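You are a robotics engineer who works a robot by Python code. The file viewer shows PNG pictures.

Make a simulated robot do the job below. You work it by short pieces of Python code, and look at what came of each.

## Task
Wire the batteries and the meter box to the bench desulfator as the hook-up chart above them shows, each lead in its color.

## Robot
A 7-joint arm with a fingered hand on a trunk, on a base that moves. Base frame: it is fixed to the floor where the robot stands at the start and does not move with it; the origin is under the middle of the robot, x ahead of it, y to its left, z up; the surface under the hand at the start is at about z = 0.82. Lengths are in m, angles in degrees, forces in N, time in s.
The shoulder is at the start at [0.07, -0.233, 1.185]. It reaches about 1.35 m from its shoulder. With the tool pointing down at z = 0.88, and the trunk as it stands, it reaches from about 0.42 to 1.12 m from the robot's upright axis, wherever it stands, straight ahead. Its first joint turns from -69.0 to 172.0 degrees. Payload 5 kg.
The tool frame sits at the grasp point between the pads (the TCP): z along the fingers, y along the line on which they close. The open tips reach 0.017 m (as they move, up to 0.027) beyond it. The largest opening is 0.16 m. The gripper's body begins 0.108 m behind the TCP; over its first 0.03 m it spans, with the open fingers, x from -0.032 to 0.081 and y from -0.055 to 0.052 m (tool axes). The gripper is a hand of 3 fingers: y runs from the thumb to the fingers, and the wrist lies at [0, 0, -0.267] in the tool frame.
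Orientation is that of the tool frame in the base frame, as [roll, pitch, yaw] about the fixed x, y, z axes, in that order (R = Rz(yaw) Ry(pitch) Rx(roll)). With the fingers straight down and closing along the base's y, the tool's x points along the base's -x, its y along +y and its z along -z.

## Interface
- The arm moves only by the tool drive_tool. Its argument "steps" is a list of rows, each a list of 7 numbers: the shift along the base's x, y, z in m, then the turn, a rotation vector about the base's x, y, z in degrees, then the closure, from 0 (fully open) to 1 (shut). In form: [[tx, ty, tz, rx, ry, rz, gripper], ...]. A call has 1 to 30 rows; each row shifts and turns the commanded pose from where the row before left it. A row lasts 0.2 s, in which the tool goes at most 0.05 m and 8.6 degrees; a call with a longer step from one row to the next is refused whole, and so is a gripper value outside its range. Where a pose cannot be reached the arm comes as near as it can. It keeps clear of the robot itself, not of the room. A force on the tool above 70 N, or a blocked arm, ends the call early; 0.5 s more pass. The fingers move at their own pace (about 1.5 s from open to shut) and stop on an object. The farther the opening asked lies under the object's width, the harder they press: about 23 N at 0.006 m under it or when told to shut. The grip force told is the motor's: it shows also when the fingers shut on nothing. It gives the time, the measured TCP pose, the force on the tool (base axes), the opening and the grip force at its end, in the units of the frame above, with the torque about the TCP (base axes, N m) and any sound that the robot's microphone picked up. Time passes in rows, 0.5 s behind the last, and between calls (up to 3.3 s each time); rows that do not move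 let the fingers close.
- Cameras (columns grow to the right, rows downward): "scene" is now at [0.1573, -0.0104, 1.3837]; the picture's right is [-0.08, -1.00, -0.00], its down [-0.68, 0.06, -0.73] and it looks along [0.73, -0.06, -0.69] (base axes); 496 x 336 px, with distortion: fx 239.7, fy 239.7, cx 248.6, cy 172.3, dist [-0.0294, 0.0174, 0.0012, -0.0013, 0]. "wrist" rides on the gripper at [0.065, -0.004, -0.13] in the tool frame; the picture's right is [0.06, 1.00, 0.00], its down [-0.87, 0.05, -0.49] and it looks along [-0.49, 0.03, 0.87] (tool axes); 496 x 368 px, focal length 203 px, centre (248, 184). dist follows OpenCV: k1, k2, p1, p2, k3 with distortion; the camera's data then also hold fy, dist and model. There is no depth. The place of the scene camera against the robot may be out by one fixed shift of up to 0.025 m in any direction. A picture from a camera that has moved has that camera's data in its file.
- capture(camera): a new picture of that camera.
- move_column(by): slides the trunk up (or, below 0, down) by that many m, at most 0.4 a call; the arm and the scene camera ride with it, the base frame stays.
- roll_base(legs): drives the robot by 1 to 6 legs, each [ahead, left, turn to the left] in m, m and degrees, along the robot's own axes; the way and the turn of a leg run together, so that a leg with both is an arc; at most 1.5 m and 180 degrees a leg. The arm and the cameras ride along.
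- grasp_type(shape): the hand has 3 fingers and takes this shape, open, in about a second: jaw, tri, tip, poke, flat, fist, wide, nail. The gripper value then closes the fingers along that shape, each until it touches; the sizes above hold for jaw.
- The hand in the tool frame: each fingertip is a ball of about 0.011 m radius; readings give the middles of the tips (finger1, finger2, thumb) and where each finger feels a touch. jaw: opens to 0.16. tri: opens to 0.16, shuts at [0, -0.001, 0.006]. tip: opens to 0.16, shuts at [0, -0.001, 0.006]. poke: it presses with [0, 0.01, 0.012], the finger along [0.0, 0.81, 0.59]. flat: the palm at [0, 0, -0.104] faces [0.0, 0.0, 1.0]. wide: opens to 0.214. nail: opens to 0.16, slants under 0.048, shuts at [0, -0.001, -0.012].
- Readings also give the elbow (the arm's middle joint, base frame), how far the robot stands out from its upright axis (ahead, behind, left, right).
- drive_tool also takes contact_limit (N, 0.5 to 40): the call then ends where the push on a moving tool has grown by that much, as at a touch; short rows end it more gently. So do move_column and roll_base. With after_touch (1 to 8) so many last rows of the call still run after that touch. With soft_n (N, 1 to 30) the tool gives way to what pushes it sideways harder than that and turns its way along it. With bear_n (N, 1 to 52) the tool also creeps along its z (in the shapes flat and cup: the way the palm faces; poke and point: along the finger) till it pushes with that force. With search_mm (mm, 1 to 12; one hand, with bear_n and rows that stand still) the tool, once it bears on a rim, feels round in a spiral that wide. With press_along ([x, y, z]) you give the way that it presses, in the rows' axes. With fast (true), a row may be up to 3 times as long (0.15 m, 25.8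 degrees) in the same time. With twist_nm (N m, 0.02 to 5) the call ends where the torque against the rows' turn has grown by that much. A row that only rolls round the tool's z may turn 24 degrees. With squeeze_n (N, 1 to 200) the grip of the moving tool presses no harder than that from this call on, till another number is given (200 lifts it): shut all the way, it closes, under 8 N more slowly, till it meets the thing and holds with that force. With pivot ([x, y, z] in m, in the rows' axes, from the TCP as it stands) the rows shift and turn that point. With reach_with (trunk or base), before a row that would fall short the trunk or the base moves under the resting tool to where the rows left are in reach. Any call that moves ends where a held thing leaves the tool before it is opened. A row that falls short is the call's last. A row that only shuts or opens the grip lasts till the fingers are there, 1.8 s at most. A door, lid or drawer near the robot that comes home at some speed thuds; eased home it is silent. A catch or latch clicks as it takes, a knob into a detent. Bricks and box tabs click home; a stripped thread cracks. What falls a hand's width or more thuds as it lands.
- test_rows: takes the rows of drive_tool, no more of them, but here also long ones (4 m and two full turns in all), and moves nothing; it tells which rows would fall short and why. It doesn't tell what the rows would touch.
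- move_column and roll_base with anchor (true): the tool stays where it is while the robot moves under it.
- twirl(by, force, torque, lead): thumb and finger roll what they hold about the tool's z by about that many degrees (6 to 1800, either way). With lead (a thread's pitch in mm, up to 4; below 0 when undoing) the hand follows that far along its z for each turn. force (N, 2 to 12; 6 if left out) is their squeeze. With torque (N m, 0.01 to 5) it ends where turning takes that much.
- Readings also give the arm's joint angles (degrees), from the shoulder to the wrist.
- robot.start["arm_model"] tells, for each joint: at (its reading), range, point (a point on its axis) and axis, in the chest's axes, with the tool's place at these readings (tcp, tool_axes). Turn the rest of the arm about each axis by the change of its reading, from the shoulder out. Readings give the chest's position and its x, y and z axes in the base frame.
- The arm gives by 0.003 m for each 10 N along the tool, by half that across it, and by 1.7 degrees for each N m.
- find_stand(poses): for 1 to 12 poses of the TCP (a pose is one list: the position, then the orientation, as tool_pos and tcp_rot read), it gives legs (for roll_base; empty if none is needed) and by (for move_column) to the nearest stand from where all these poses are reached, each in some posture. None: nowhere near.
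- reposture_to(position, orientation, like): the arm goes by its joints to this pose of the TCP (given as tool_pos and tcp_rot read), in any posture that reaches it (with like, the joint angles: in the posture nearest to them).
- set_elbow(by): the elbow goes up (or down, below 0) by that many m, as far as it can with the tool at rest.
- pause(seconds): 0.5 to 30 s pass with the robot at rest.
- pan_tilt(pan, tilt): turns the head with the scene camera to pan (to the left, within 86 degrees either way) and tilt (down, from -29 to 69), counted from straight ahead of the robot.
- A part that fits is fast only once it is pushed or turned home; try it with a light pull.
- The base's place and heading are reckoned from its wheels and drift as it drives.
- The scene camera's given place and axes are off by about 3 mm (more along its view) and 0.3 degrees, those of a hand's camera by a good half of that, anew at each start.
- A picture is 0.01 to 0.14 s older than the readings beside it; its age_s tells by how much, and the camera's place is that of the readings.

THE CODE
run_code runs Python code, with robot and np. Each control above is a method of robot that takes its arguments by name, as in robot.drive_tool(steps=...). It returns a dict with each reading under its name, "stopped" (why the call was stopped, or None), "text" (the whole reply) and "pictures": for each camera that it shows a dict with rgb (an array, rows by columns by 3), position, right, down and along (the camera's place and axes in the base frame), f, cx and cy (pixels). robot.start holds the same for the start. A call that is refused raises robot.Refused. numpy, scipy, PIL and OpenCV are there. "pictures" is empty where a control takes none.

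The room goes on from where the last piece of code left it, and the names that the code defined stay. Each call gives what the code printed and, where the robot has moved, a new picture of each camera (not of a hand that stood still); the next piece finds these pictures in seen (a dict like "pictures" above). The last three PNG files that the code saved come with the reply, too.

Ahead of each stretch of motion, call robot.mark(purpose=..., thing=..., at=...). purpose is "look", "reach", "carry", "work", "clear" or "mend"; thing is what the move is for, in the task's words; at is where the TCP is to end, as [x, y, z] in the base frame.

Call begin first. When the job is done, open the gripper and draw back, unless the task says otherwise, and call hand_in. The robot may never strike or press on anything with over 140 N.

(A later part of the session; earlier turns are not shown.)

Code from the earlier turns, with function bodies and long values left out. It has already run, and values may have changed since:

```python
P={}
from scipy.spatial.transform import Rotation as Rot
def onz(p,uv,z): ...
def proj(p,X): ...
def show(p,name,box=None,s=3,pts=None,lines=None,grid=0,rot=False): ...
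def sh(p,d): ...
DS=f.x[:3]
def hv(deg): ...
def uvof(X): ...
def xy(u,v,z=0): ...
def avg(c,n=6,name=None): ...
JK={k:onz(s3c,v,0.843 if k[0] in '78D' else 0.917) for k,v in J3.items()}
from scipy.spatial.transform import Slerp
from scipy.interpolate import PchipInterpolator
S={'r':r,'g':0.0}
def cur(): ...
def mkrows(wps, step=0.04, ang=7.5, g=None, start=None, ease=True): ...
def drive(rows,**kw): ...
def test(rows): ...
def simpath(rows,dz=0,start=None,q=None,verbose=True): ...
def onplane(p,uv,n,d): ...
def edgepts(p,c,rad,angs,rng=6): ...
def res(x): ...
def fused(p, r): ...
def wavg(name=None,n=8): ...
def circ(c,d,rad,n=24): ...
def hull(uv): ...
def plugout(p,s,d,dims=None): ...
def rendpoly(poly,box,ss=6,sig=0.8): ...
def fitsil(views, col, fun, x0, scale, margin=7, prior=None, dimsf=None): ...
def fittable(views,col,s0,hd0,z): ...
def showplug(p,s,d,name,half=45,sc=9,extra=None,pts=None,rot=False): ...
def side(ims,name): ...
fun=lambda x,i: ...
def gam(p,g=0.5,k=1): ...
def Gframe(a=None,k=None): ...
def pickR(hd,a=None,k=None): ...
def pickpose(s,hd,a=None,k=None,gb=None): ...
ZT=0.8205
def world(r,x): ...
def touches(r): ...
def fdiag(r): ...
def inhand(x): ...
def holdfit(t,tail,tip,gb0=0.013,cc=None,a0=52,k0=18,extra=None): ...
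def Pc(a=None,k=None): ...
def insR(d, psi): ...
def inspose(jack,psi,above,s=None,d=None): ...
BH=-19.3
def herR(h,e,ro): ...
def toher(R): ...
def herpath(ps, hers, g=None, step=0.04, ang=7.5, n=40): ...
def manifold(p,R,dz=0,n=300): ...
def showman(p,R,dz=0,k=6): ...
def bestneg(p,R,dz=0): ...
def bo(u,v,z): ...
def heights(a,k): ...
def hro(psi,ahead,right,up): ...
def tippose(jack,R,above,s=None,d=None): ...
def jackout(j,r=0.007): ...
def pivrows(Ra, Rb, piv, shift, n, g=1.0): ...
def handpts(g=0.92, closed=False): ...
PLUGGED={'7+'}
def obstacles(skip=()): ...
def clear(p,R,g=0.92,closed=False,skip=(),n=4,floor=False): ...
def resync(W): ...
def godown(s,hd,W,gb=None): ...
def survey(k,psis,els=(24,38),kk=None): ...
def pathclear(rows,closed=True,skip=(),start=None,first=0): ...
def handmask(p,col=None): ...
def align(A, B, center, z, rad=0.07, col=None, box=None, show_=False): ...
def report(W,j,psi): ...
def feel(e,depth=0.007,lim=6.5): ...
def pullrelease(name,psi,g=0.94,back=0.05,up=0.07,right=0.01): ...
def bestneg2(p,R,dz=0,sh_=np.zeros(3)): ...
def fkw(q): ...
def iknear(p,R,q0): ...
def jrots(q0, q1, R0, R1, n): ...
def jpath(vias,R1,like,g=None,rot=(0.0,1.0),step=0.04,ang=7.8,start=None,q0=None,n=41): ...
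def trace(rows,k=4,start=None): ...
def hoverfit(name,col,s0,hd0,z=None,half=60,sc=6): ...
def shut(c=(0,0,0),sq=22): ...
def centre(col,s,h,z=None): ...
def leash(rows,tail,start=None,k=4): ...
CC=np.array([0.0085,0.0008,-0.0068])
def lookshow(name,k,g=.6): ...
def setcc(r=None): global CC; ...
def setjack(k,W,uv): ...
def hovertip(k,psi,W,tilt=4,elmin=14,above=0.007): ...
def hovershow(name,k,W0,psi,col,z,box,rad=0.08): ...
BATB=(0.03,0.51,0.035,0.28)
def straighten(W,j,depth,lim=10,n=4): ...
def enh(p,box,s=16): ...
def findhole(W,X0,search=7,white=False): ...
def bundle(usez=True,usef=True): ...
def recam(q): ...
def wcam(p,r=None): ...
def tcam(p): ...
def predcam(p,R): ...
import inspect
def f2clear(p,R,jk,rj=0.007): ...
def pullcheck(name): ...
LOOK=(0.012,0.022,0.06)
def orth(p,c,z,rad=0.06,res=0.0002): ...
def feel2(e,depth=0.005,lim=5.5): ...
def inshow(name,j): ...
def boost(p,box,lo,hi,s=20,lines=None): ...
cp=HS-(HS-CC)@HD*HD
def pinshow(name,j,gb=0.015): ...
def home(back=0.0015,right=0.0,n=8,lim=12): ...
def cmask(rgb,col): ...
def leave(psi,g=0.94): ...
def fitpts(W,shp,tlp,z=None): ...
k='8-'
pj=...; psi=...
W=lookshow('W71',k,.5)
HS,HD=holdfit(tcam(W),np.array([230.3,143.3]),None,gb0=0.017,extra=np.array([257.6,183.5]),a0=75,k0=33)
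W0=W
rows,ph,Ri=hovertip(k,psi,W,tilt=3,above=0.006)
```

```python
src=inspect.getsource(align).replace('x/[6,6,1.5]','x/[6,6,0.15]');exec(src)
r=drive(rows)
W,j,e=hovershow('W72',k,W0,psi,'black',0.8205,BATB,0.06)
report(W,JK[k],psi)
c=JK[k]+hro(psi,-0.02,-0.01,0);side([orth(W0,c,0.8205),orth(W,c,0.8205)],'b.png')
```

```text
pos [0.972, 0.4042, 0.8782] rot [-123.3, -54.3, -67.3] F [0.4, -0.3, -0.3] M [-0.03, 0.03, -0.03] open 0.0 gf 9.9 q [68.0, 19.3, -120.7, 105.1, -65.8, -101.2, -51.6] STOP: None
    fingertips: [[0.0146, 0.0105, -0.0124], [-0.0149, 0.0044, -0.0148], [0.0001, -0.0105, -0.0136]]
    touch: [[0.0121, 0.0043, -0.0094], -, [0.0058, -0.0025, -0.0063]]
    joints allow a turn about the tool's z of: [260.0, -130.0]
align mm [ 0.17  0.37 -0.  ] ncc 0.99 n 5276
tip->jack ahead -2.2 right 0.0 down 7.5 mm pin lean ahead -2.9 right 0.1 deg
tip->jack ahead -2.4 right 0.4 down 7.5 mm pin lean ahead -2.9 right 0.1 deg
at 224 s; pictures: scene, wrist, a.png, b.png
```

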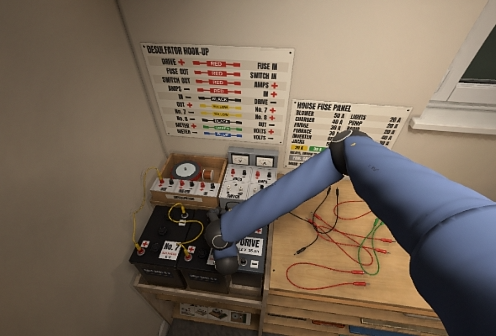

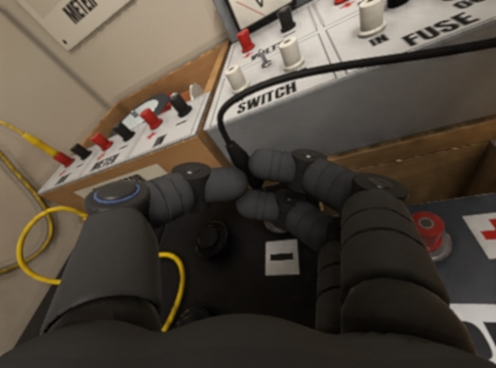

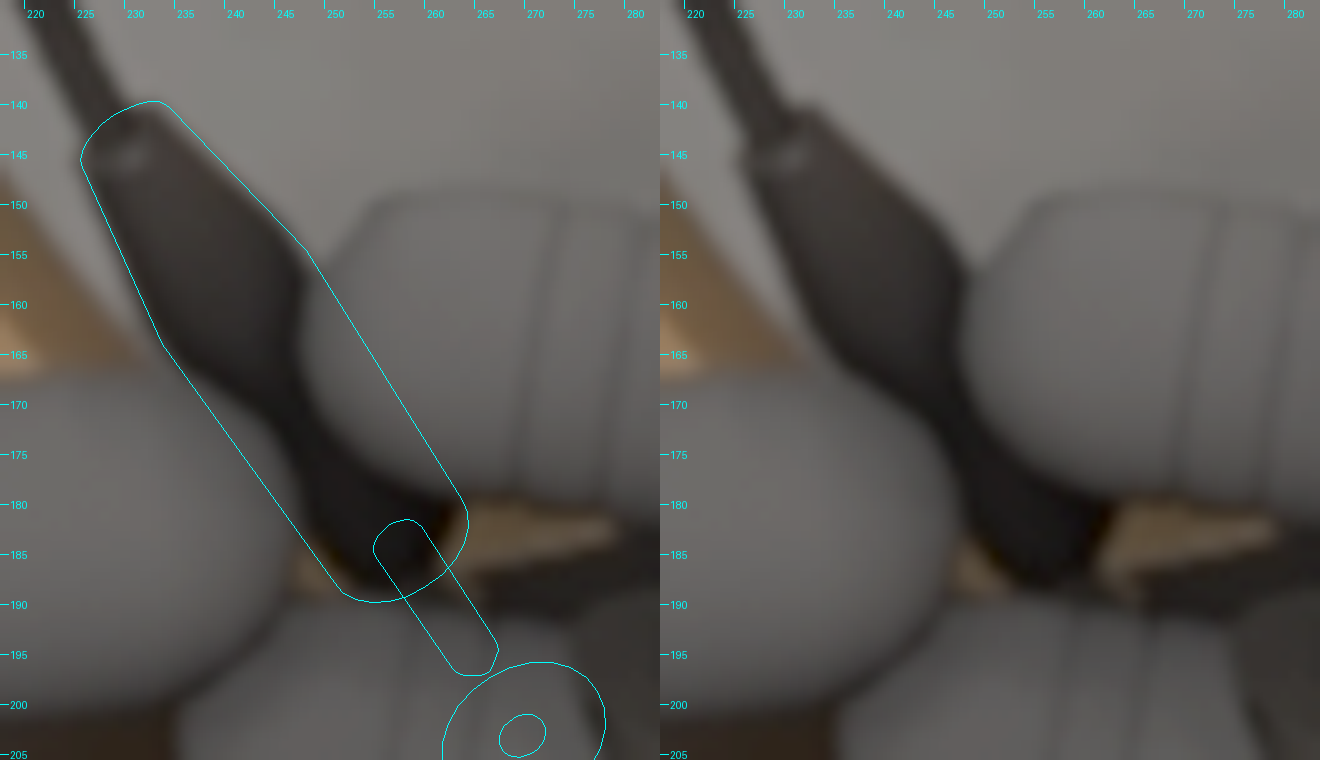

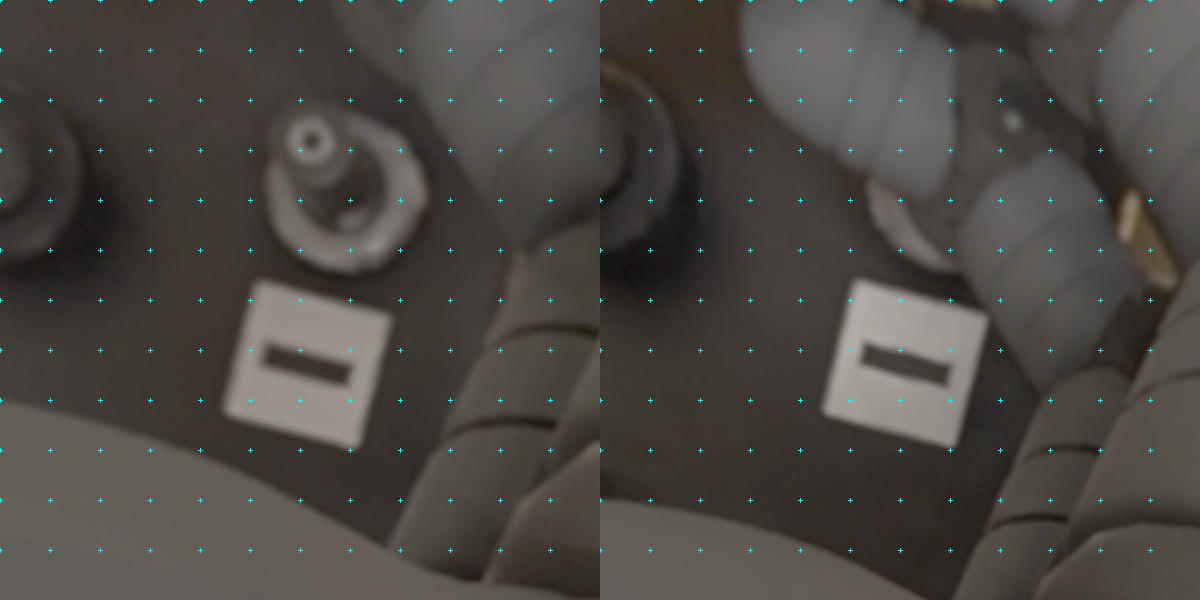

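```python
setcc();HS,HD=holdfit(tcam(W),np.array([229.5,143.2]),None,gb0=0.016,extra=np.array([256.9,183.2]),a0=75,k0=33)
e=report(W,j,psi)
def feel3(e,depth=0.004,lim=7):
    d=-e[2];n1=max(int(np.ceil((d-0.002)/0.003)),1);n2=int(round((depth+0.002)/0.001))
    rows=[[float(e[0]),float(e[1]),0,0,0,0,1.0]]+[[0,0,-max(d-0.002,0)/n1,0,0,0,1.0]]*n1+[[0,0,-0.001,0,0,0,1.0]]*n2
    return drive(rows,contact_limit=lim)
robot.mark(purpose="carry", thing="black lead's plug into No. 8 −", at=list(map(float,cur()[0]+e+[0,0,-0.004])))
r=feel3(e,0.0045)
W=inshow('W73',j);dx=align(W0,W,JK[k],0.8205,0.06,'black',BATB);j=JK[k]+dx;report(W,j,psi)
```

```text
hold [ 0.0087  0.0012 -0.0071 73.6276 31.1306  0.0158] res [ 0.4  0.5  0.2 -0.1 -0.1  0.1 -0.2  0.2] tip [-0.0174  0.017   0.0019]
tip->jack ahead -2.6 right 0.3 down 7.9 mm pin lean ahead -2.3 right 0.2 deg
pos [0.9659, 0.4064, 0.8642] rot [-123.4, -54.4, -67.2] F [-0.3, -0.2, 3.6] M [0.01, -0.02, 0.01] open 0.0 gf 17.2 q [67.6, 18.5, -121.8, 104.0, -65.6, -101.2, -50.5] STOP: None
    fingertips: [[0.0146, 0.0105, -0.0124], [-0.0149, 0.0044, -0.0148], [0.0001, -0.0105, -0.0136]]
    touch: [[0.0113, 0.0045, -0.0081], -, [0.0048, -0.0028, -0.007]]
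    joints allow a turn about the tool's z of: [260.0, -130.0]
tip->jack ahead 2.4 right 1.0 down -5.1 mm pin lean ahead -2.3 right 0.3 deg
(np.float64(1.7), 'f2d')
align mm [-0.84 -0.22 -0.  ] ncc 0.98 n 4215
tip->jack ahead 1.4 right 1.7 down -5.1 mm pin lean ahead -2.3 right 0.3 deg
at 227 s; pictures: scene, wrist, a.png
```

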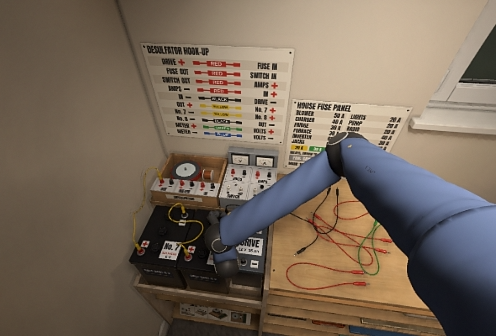

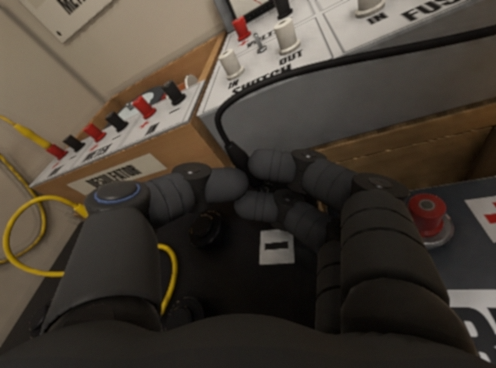

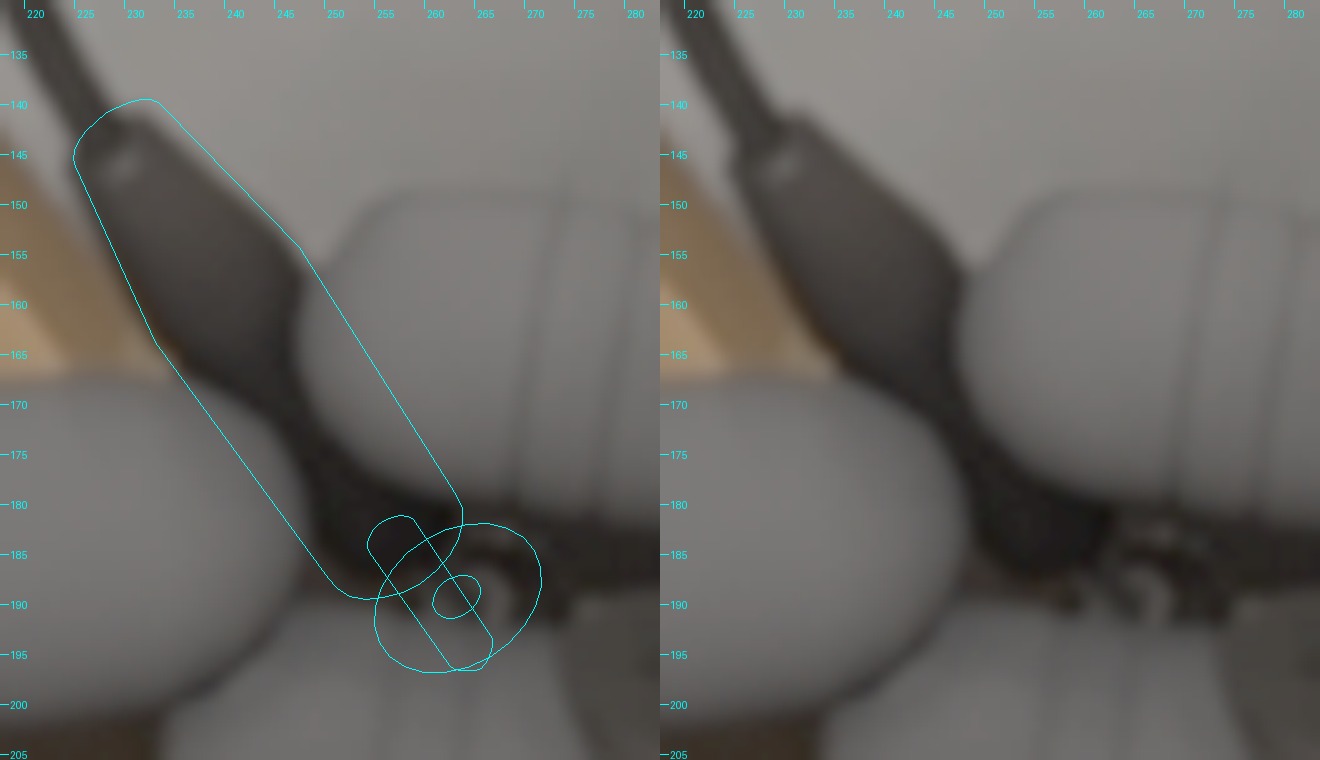

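```python
def seat(W,j,el=32,lim=17,extra=0.0015):
    global cp
    cp=HS-(HS-CC)@HD*HD;gb=(HS-CC)@HD;p,R=resync(W);pw=p+R@cp;d=j-pw;R2=herR(psi,el,toher(R)[2])
    ah,ri=d@hv(psi),d@hv(psi-90);togo=pw[2]-j[2]-gb;print('pinch->jack ahead %.1f right %.1f, to go %.1f'%(ah*1e3,ri*1e3,togo*1e3))
    rows=pivrows(R,R2,cp,hro(psi,ah-0.001,ri*0.8,-0.004),5);n=int(np.ceil((togo-0.004+0.0045+extra)/0.0015))
    rows+=[[0,0,-0.0015,0,0,0,1.0]]*n
    r=drive(rows,contact_limit=lim);return 'snap' in r['text']
robot.mark(purpose="work", thing="press the black plug home in No. 8 −", at=list(map(float,cur()[0]+[0,0,-0.012])))
ok=seat(W,j)
if ok: r=pullcheck('No. 8 −')
W=pinshow('W74',j,0.014)
```

```text
pinch->jack ahead 0.2 right 1.8, to go 10.8
pos [0.9651, 0.4048, 0.8519] rot [-140.5, -46.6, -53.6] F [0.3, 0.3, 3.0] M [-0.01, -0.06, -0.01] open 0.0 gf 21.9 q [74.5, 17.2, -125.3, 106.7, -66.3, -83.1, -47.0] STOP: stopped in row 14: the force on the tool changed by as much as was asked; the commanded pose now lies on the row's line, as far along as the tool got
    fingertips: [[0.0146, 0.0105, -0.0124], [-0.015, 0.0019, -0.0156], [0.0002, -0.0096, -0.0141]]
    touch: [[0.0122, 0.005, -0.0068], -, [0.0042, -0.0031, -0.0079]]
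    joints allow a turn about the tool's z of: [360.0, -160.0]
    heard: snap
    stopped in row 14: the force on the tool changed by as much as was asked; the commanded pose now lies on the row's line, as far along as the tool got
pull: F0 3.0 rose 0.4 mm F [0.0, 1.0, -2.1] [] stopped
pinch rel jack mm: ahead 0.3 right 0.1 up 15.7 (np.float64(1.1), 'f2d')
at 232 s; pictures: scene, wrist, a.png
```

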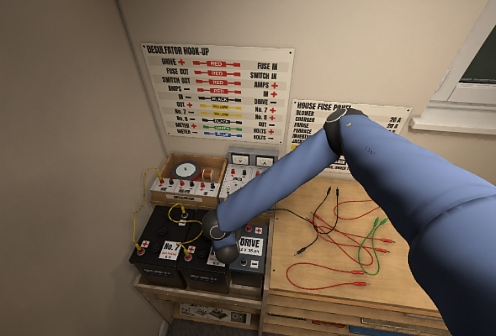

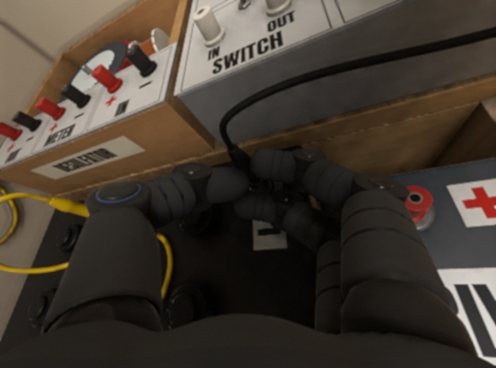

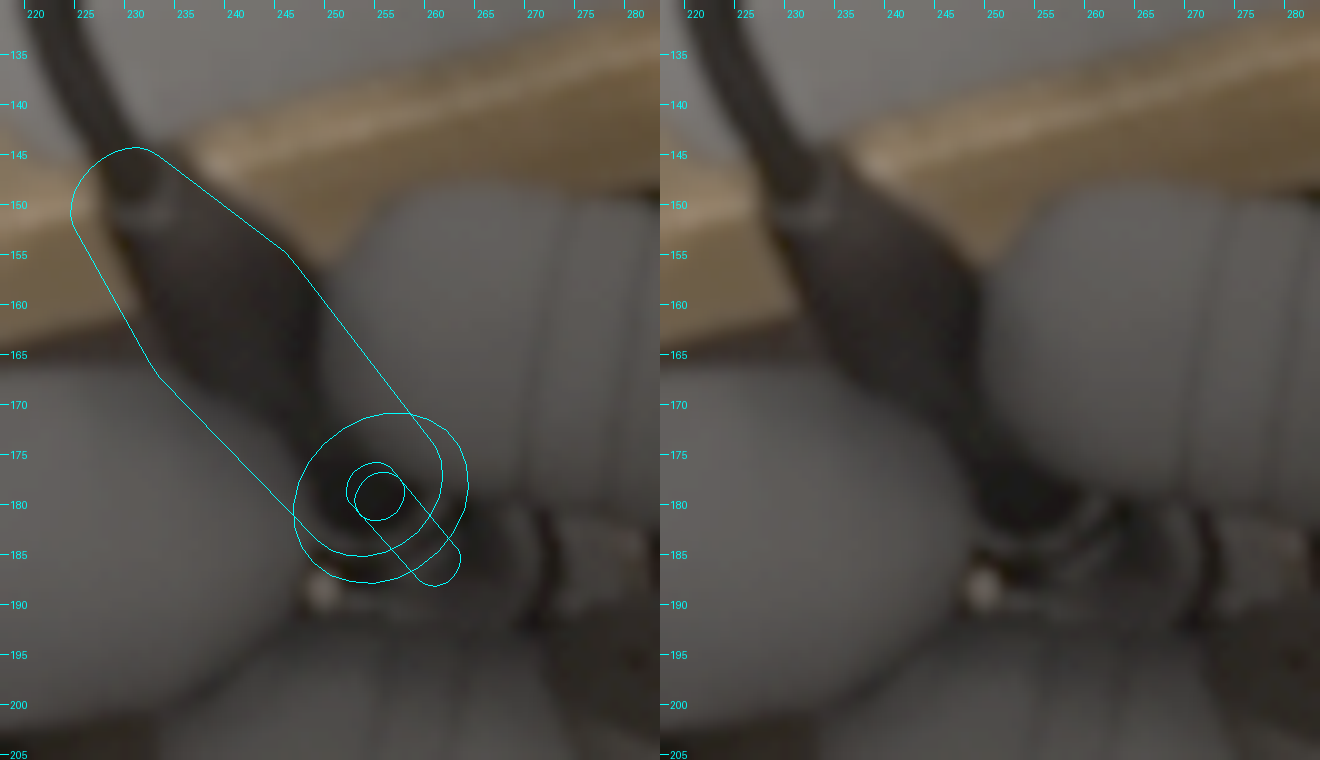

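```python
PLUGGED.add('8-');JK['8-']=j.copy()
sc=sh(avg('scene',24),DS);P['s10']=sc
show(gam(sc,.8),'a.png',(265,175,415,300),9,grid=10)
show(gam(P['W57'],.7),'b.png',(330,40,496,230),7,grid=10)
show(gam(P['s9'],.8),'c.png',(275,175,435,300),8,grid=10)
```

```text
noise 0.7411074058417566
at 232 s; pictures: a.png, b.png, c.png
```

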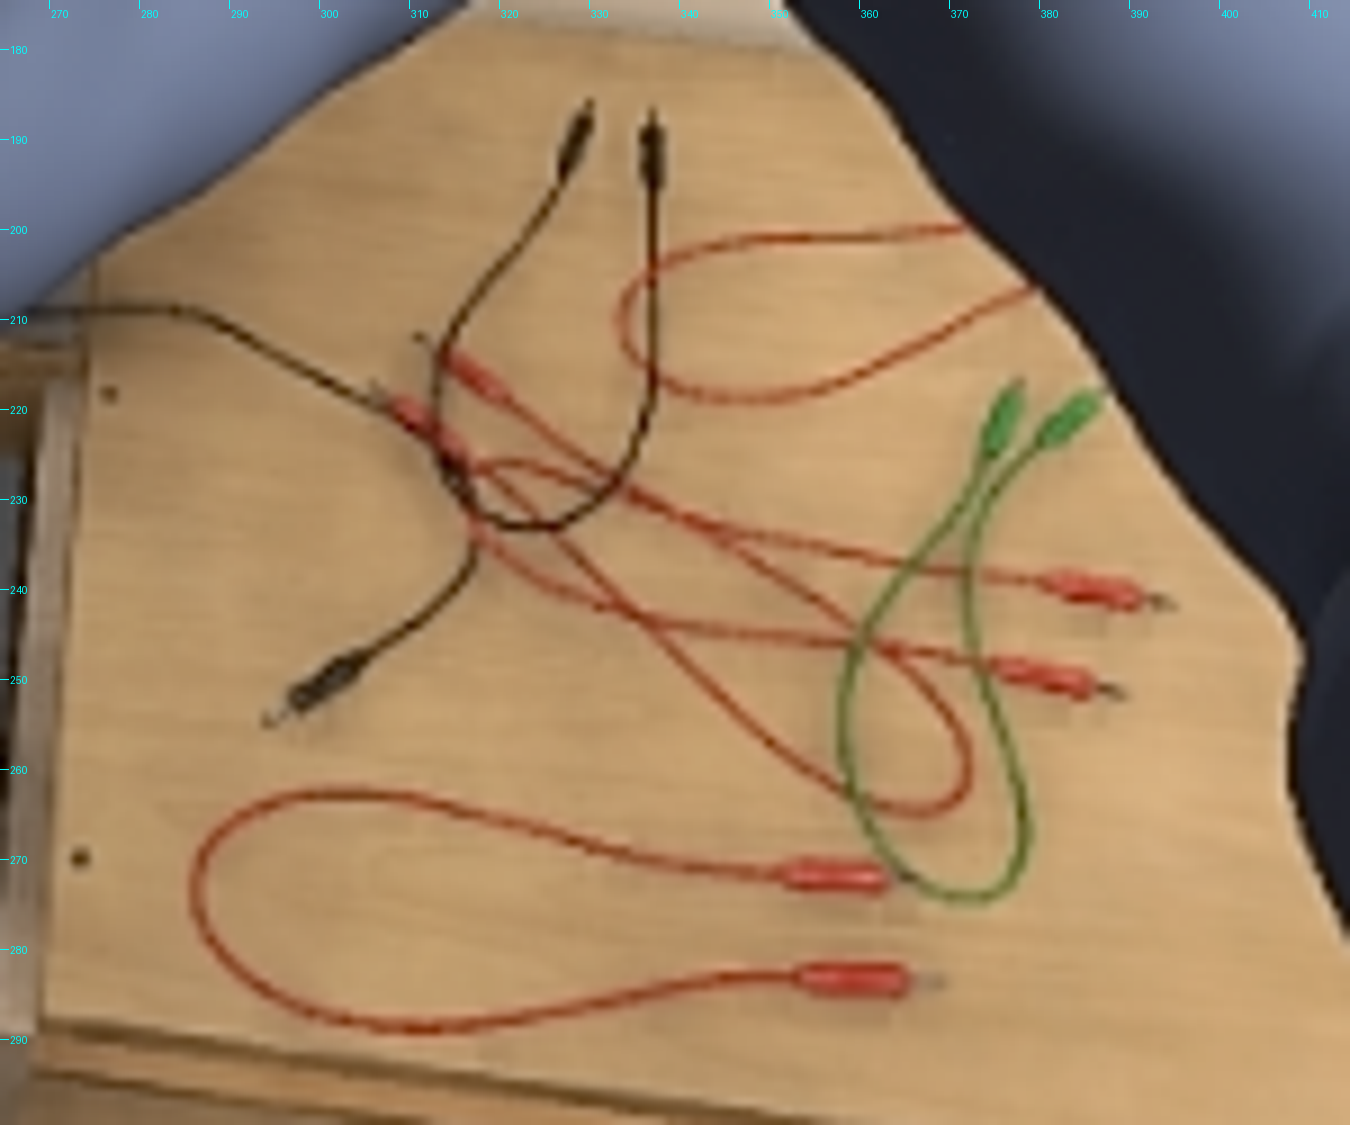

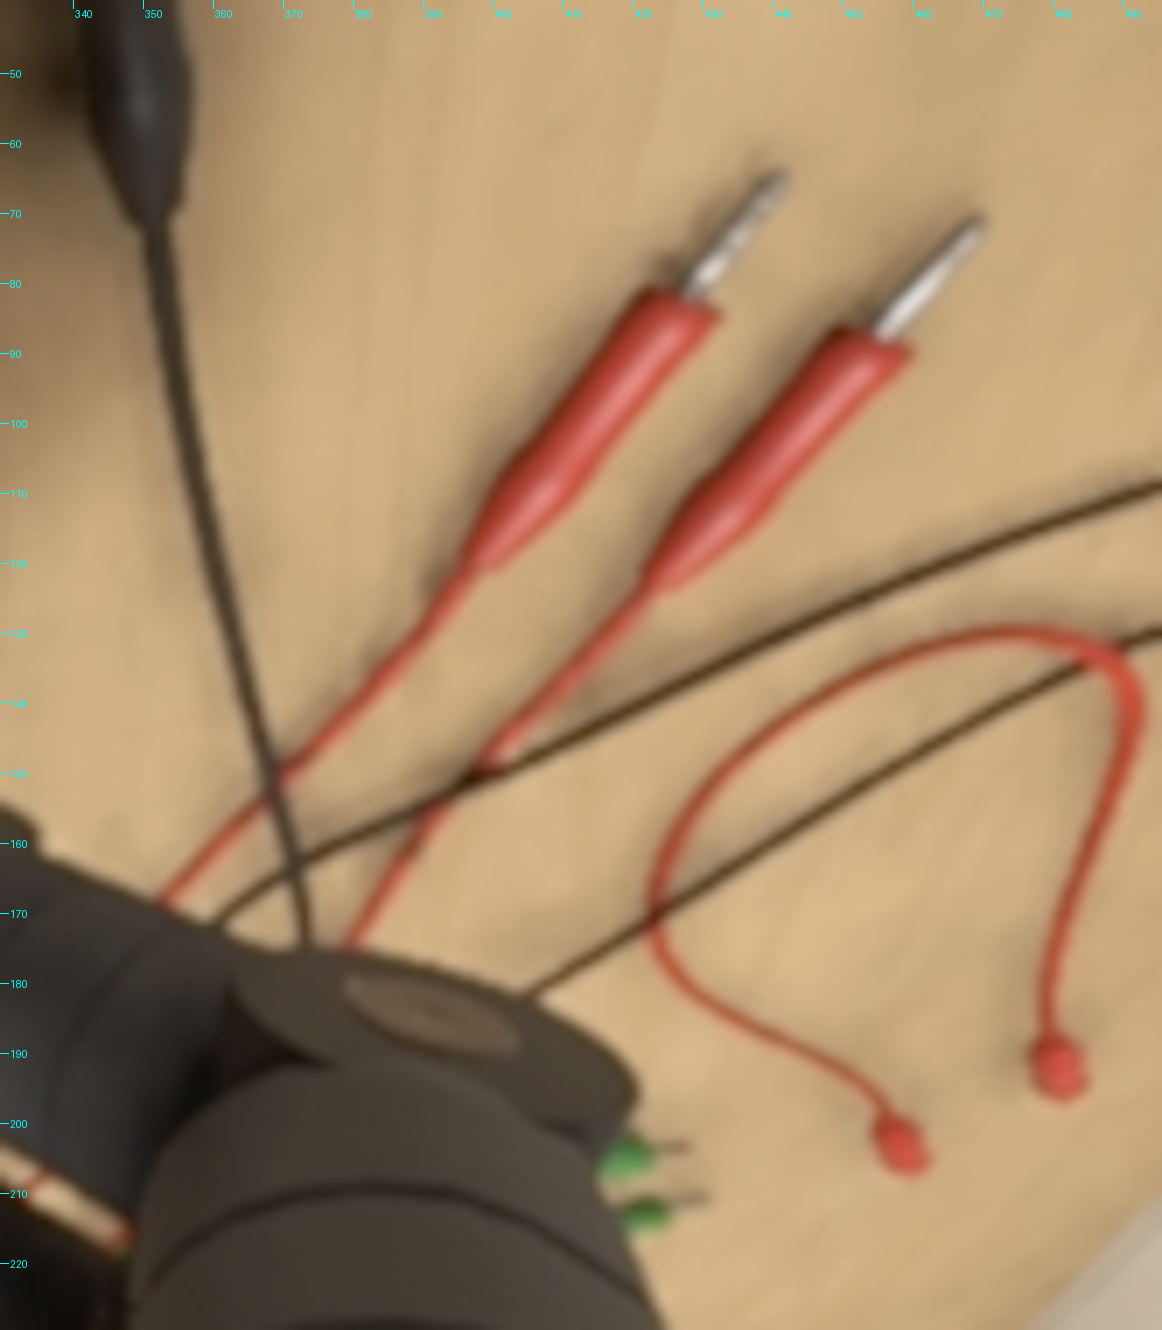

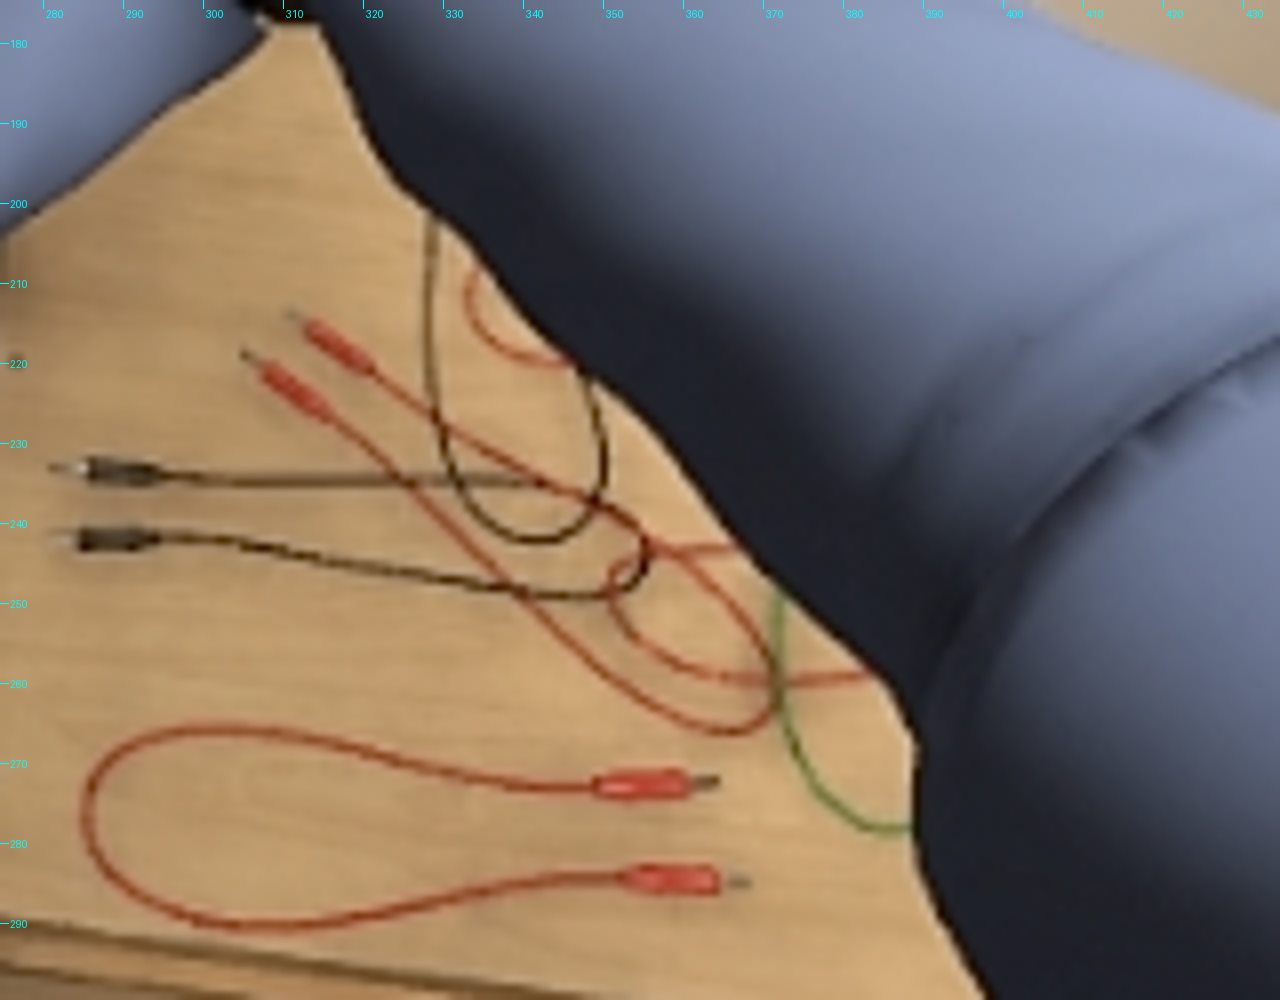

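```python
sB,hB=fitpts(sc,(296.8,252.7),(305.7,247.3));sB=sB-0.005*hv(BH)
pp,Rp=pickpose(sB,hB);hov=pp+[0,0,0.06];showman(pp,Rp,0,6)
X=onz(sc,(316,230),ZT)-0.005*hv(BH);print('knot',np.round(uvof(X),3))
for up in(0.06,0.10,0.14):print(up,proj(predcam(pp+[0,0,up],Rp),X))
rel,p,p1,R=leave(psi)
rows=jpath([p+hro(psi,-0.04,0.0,0.07),xy(0.05,0.17,0.96),pp+[0,0,0.10]],Rp,[62,60,-95,110,-48,-11,25],g=0.92,rot=(0.12,0.97),start=(p1,R))
print(len(rel),len(rows));trace(rows,4,start=(p1,R));print(pathclear(rows,closed=False,start=(p1,R),first=2))
print(simpath(rel+rows,verbose=False));test(rel+rows)
```

```text
fitpts [-0.084  0.142  0.826] bench hd 127.9 length 42.5
    [ 23.  53. -40. 108. -84. -16. -38.] elbow [-0.54 -0.02  1.17]
    [ 41.  60. -67. 109. -69.  -9. -34.] elbow [-0.56  0.04  1.26]
    [ 54.  62. -84. 110. -61.  -6. -32.] elbow [-0.55  0.07  1.31]
    [  68.   61. -104.  111.  -53.   -3.  -29.] elbow [-0.54  0.1   1.36]
    [ 82. -22. 123. 108.  77. -13.  18.] elbow [0.16 0.12 1.39]
    [  96.   50. -147.  112.  -28.    3.  -20.] elbow [-0.45  0.18  1.49]
knot [-0.162  0.247  0.82 ]
0.06 [68.054  14.0326]
0.1 [91.4265  5.5421]
0.14 [107.4112  -0.2646]
goal q [ 73.  65. -98. 118. -62.  -0. -24.] err 0.0000
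4 16
   3 [0.17 0.19 0.94] head 6 el 45 roll 37
   7 [0.09 0.18 0.96] head -3 el 67 roll 50
   11 [0.01 0.16 0.96] head 72 el 85 roll 145
   15 [-0.09  0.15  0.92] head 128 el 70 roll -144
(2, ('8-plug', (0.0614, 'f2n')))
(array([  21.2246,  -23.    ,   49.1378,  121.6407,  -27.2609, -115.    , -172.    ]), (np.float64(0.28102419900144515), np.float64(0.0)))
20 would fall short: row 14, 15, 16, 17, 18, 19, 20 (row 14: joint 6, 7 at its end (1 is at the shoulder); short by 0.018 m and 7.0 degrees; another posture of the arm reaches the last pose; with reach_with the robot looks for a place from which the rows are in reach)
fingertips at the last pose, as now bent (base frame): [[0.757, 0.149, 0.933], [0.776, 0.172, 0.943], [0.783, 0.156, 0.935]]
at 232 s; pictures: scene, wrist
```

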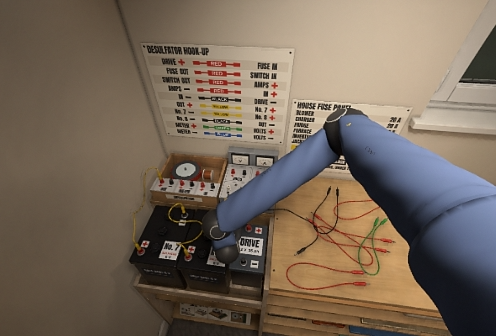

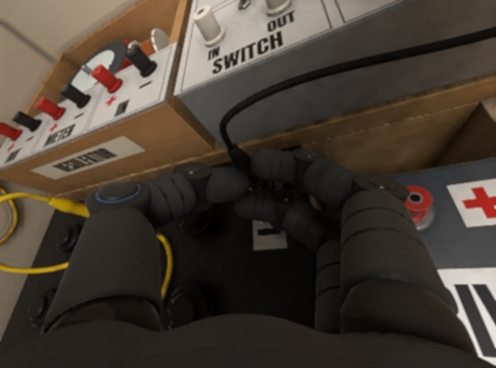

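```python
pv=pp+[0,0,0.11]-0.06*hv(hB);print(proj(predcam(pv,Rp),X),proj(predcam(pv,Rp),sB))
q,w=simpath(rel+rows)
```

```text
[160.5751  75.8895] [259.8794 146.2765]
   [  75.   18. -126.  107.  -57.  -83.  -55.] 0.0 21
   [  74.   20. -124.  108.  -54.  -85.  -61.] 0.0 23
   [  72.   22. -122.  110.  -51.  -86.  -66.] 0.0 25
   [  71.   24. -120.  111.  -49.  -87.  -70.] 0.0 27
   [  69.   26. -115.  113.  -49.  -89.  -75.] 0.0 26
   [ 57.  32. -97. 117. -47. -92. -90.] 0.0 23
   [  41.   33.  -75.  120.  -41.  -94. -110.] 0.0 21
   [  27.   31.  -58.  122.  -34.  -97. -127.] 0.0 18
   [  17.   26.  -44.  123.  -28. -100. -140.] 0.0 15
   [  10.   19.  -33.  125.  -24. -103. -150.] 0.0 12
   [   6.   13.  -24.  126.  -22. -107. -157.] 0.0 8
   [   3.    6.  -16.  126.  -20. -111. -163.] 0.0 4
   [   2.    1.   -9.  126.  -18. -115. -167.] 0.001 0
   [   3.   -4.   -3.  126.  -16. -115. -170.] 0.04 0
   [   4.   -8.    3.  126.  -15. -115. -172.] 0.08 0
   [   6.  -14.   11.  125.  -17. -115. -172.] 0.122 0
   [   9.  -19.   21.  124.  -19. -115. -172.] 0.165 0
   [  13.  -23.   31.  123.  -21. -115. -172.] 0.207 0
   [  19.  -23.   43.  122.  -24. -115. -172.] 0.262 0
   [  21.  -23.   49.  122.  -27. -115. -172.] 0.281 0
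at 232 s; pictures: none, as the robot has not moved
```

```python
h0=toher(R);h1=toher(Rp);print(h0,h1)
ps=[p1,p+hro(psi,-0.035,0.01,0.07),xy(0.10,0.2,0.96),xy(0.03,0.2,0.965),xy(-0.04,0.195,0.955),pv]
hers=[h0,h0+[0,3,10],[15+BH,48,72],[24+BH,60,100],[55+BH,69,150],[h1[0],h1[1],h1[2]+360]]
S['g']=0.92;rows=herpath(ps,hers);S['g']=1.0
print(len(rows));trace(rows,3,start=(p1,R));print(pathclear(rows,closed=False,start=(p1,R),first=2))
q,w=simpath(rel+rows);test(rel+rows)
```

```text
[-5.138  31.848  31.0456] [ 108.5732   70.     -144.    ]
18
   2 [0.17 0.21 0.94] head 14 el 37 roll 47
   5 [0.11 0.2  0.96] head 15 el 46 roll 68
   8 [0.05 0.2  0.96] head 20 el 57 roll 91
   11 [-0.01  0.2   0.96] head 36 el 66 roll 123
   14 [-0.08  0.19  0.95] head 79 el 70 roll 177
   17 [-0.14  0.18  0.93] head 128 el 70 roll -144
(2, ('8-plug', (0.0611, 'f2n')))
   [  75.   18. -126.  107.  -57.  -83.  -55.] 0.0 21
   [  74.   20. -124.  108.  -54.  -85.  -61.] 0.0 23
   [  72.   22. -122.  110.  -51.  -86.  -66.] 0.0 25
   [  71.   24. -120.  111.  -49.  -87.  -70.] 0.0 27
   [  69.   27. -115.  114.  -48.  -88.  -74.] 0.0 27
   [  62.   33. -103.  119.  -45.  -89.  -81.] 0.0 25
   [ 56.  37. -94. 122. -41. -88. -86.] 0.0 22
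   [ 47.  40. -82. 124. -36. -87. -92.] 0.0 20
   [  34.   42.  -66.  127.  -32.  -86. -102.] 0.0 17
   [  18.   38.  -47.  128.  -27.  -86. -114.] 0.0 16
   [   6.   29.  -30.  130.  -25.  -87. -126.] 0.0 14
   [  -3.   15.  -14.  130.  -24.  -89. -142.] 0.0 14
   [  -6.   -2.   -0.  131.  -24.  -92. -157.] 0.0 13
   [  -4.  -12.    9.  131.  -21.  -97. -167.] 0.0 5
   [  -2.  -17.   14.  131.  -17. -101. -172.] 0.0 0
   [   1.  -21.   21.  130.  -16. -106. -172.] 0.01 0
   [   5.  -23.   27.  129.  -15. -111. -172.] 0.02 0
   [  10.  -23.   35.  128.  -14. -115. -172.] 0.06 0
   [  18.  -23.   46.  125.  -19. -115. -172.] 0.153 0
   [  25.  -23.   55.  122.  -27. -115. -172.] 0.229 0
   [  29.  -23.   59.  119.  -33. -115. -172.] 0.275 0
   [  31.  -23.   60.  118.  -36. -115. -172.] 0.299 0
22 would fall short: row 15, 16, 17, 18, 19, 20, 21, 22 (row 15: the arm would meet the robot's body; short by 0.017 m and 7.0 degrees; another posture of the arm reaches the last pose; with reach_with the robot looks for a place from which the rows are in reach)
fingertips at the last pose, as now bent (base frame): [[0.776, 0.092, 0.943], [0.795, 0.115, 0.953], [0.802, 0.099, 0.944]]
at 232 s; pictures: scene, wrist
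```

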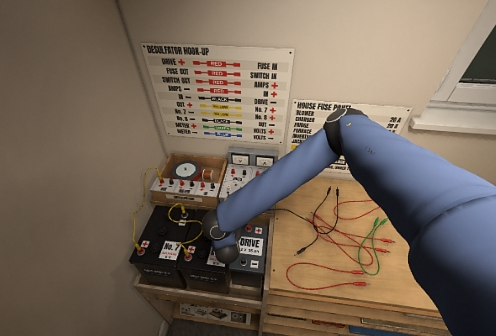

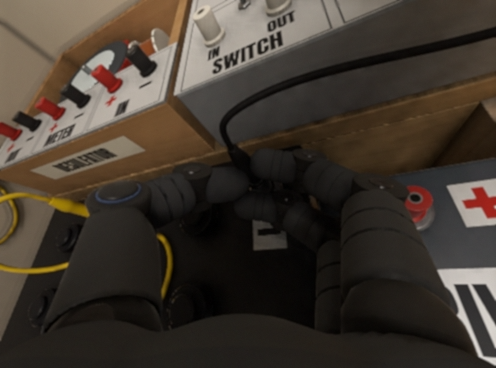

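```python
def slerppath(ps,Ra,Rb,bulge,rot=(0.1,0.97),g=0.92,step=0.04,ang=7.8,n=41,longway=None):
    # positions by a smooth curve, orientation by the short turn plus a smooth sideways bulge (rotation vector, degrees)
    ps=np.array(ps,float);t=np.r_[0,np.cumsum(np.linalg.norm(np.diff(ps,axis=0),axis=1)**.8)];t/=t[-1];tt=np.linspace(0,1,n)
    f=np.clip((tt-rot[0])/(rot[1]-rot[0]),0,1);f=0.5*f+0.5*f*f*(3-2*f);pp=PchipInterpolator(t,ps)(tt)
    base=Slerp([0,1],Rot.from_matrix([Ra,Rb])) if longway is None else Slerp(np.linspace(0,1,len(longway)),Rot.from_matrix(longway))
    RR=(Rot.from_rotvec(np.radians(np.outer(4*f*(1-f),bulge)))*base(f)).as_matrix()
    return mkrows([(pp[i],RR[i],g) for i in range(1,n)],step,ang,start=(ps[0],Ra))
def plan(vias,R1,like,pre=(),start=None,g=0.92,closed=False,rot=(0.1,0.97),step=0.04,tries=None,skip=(),first=2):
    p0,R0=cur() if start is None else start;q0=np.array(S['r']['joint angles'],float)
    if len(pre):q0=simpath(list(pre),verbose=False)[0]
    q1,e=iknear(np.array(vias[-1]),R1,like);lw=jrots(q0,q1,R0,R1,21);out=[]
    B=[(0,0,0)]+[tuple(s*m*v) for m in(20,40) for v in np.eye(3) for s in(1,-1)] if tries is None else tries
    for b in B:
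        rows=slerppath([p0]+list(vias),R0,R1,np.array(b,float),rot,g,step,longway=lw)
        q,w=simpath(rows,start=(p0,R0),q=q0,verbose=False);c=pathclear(rows,closed,skip,(p0,R0),first)[1][1][0]
        sc_=-1000*w[0]+min(w[1],14)-0.5*len(rows)-0.03*np.abs(q-q1).max()+min(c,0.03)*500-0.02*np.linalg.norm(b);out.append((sc_,b,rows,q,w,c))
        if not any(b) and w[0]<1e-3 and w[1]>10 and c>0.028:break
    out.sort(key=lambda x:-x[0])
    for o in out[:3]:print('bulge',np.round(o[1]),'rows',len(o[2]),'q',np.round(o[3]),'err %.3f margin %.0f clear %.0f'%(o[4][0],o[4][1],o[5]*1e3))
    test(list(pre)+out[0][2]);return out[0][2]
rows=plan([p+hro(psi,-0.035,0.01,0.07),xy(0.05,0.2,0.965),pv],Rp,[62,60,-95,110,-48,-11,-25],pre=rel,start=(p1,R))
trace(rows,3,start=(p1,R))
```

```text
bulge [40.  0.  0.] rows 20 q [  78.   68. -102.  114.  -62.    4.  -29.] err 0.000 margin 17 clear 46
bulge [ 0.  0. 40.] rows 20 q [  84.   68. -111.  114.  -58.    6.  -28.] err 0.000 margin 13 clear 55
bulge [ 0.  0. 20.] rows 17 q [  84.   68. -110.  114.  -58.    6.  -28.] err 0.000 margin 11 clear 66
24 every row is in reach
fingertips at the last pose, as now bent (base frame): [[0.776, 0.092, 0.943], [0.795, 0.115, 0.953], [0.802, 0.099, 0.945]]
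   2 [0.19 0.21 0.92] head 19 el 37 roll 44
   5 [0.16 0.21 0.94] head 33 el 44 roll 71
   8 [0.11 0.2  0.96] head 54 el 48 roll 103
   11 [0.06 0.2  0.96] head 78 el 48 roll 137
   14 [-0.01  0.19  0.96] head 99 el 52 roll 170
   17 [-0.09  0.19  0.95] head 118 el 65 roll -158
   19 [-0.14  0.18  0.93] head 128 el 70 roll -144
at 232 s; pictures: scene, wrist
```

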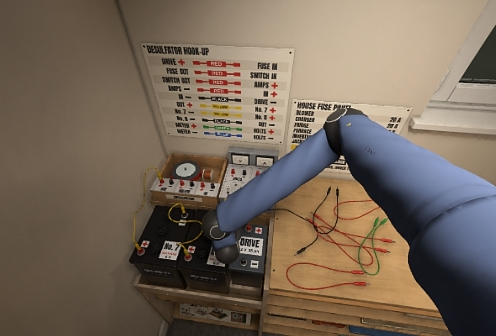

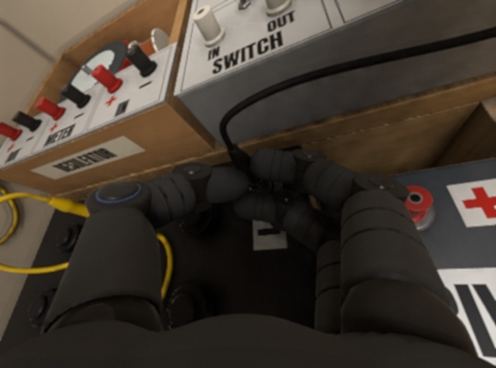

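```python
robot.mark(purpose="clear", thing="black plug in No. 8 −", at=list(map(float,p1)))
r=drive(rel)
robot.mark(purpose="reach", thing="free plug of the black lead from No. 8 −", at=list(map(float,pp)))
r=drive(rows)
W=wavg('W75',16)
uv=proj(W,X);print(uv)
show(gam(W,.8),'a.png',(uv[0]-75,max(uv[1]-70,0),uv[0]+75,uv[1]+60),9,grid=10)
show(gam(W,.8),'b.png',None,2.6)
```

```text
pos [0.9472, 0.4061, 0.8712] rot [-140.6, -46.5, -53.7] F [0.9, 0.4, 0.2] M [0.0, 0.0, 0.02] open 0.0107 gf 0.1 q [67.3, 23.2, -113.2, 110.2, -69.6, -88.6, -55.5] STOP: None
    fingertips: [[0.0153, 0.0157, -0.0125], [-0.0151, 0.0162, -0.0122], [0.0008, -0.0171, -0.0134]]
    joints allow a turn about the tool's z of: [350.0, -130.0]
pos [0.7913, 0.1024, 0.9346] rot [167.3, 16.2, -109.2] F [0.1, -0.2, -0.5] M [-0.01, -0.01, -0.04] open 0.0127 gf 0.1 q [94.2, 66.3, -123.2, 115.6, -53.4, 7.3, -26.7] STOP: None
    fingertips: [[0.015, 0.017, -0.0127], [-0.0152, 0.017, -0.0121], [0.0007, -0.0179, -0.0136]]
    joints allow a turn about the tool's z of: [200.0, -140.0]
[160.4802  79.6983]
at 240 s; pictures: scene, wrist, a.png, b.png
```

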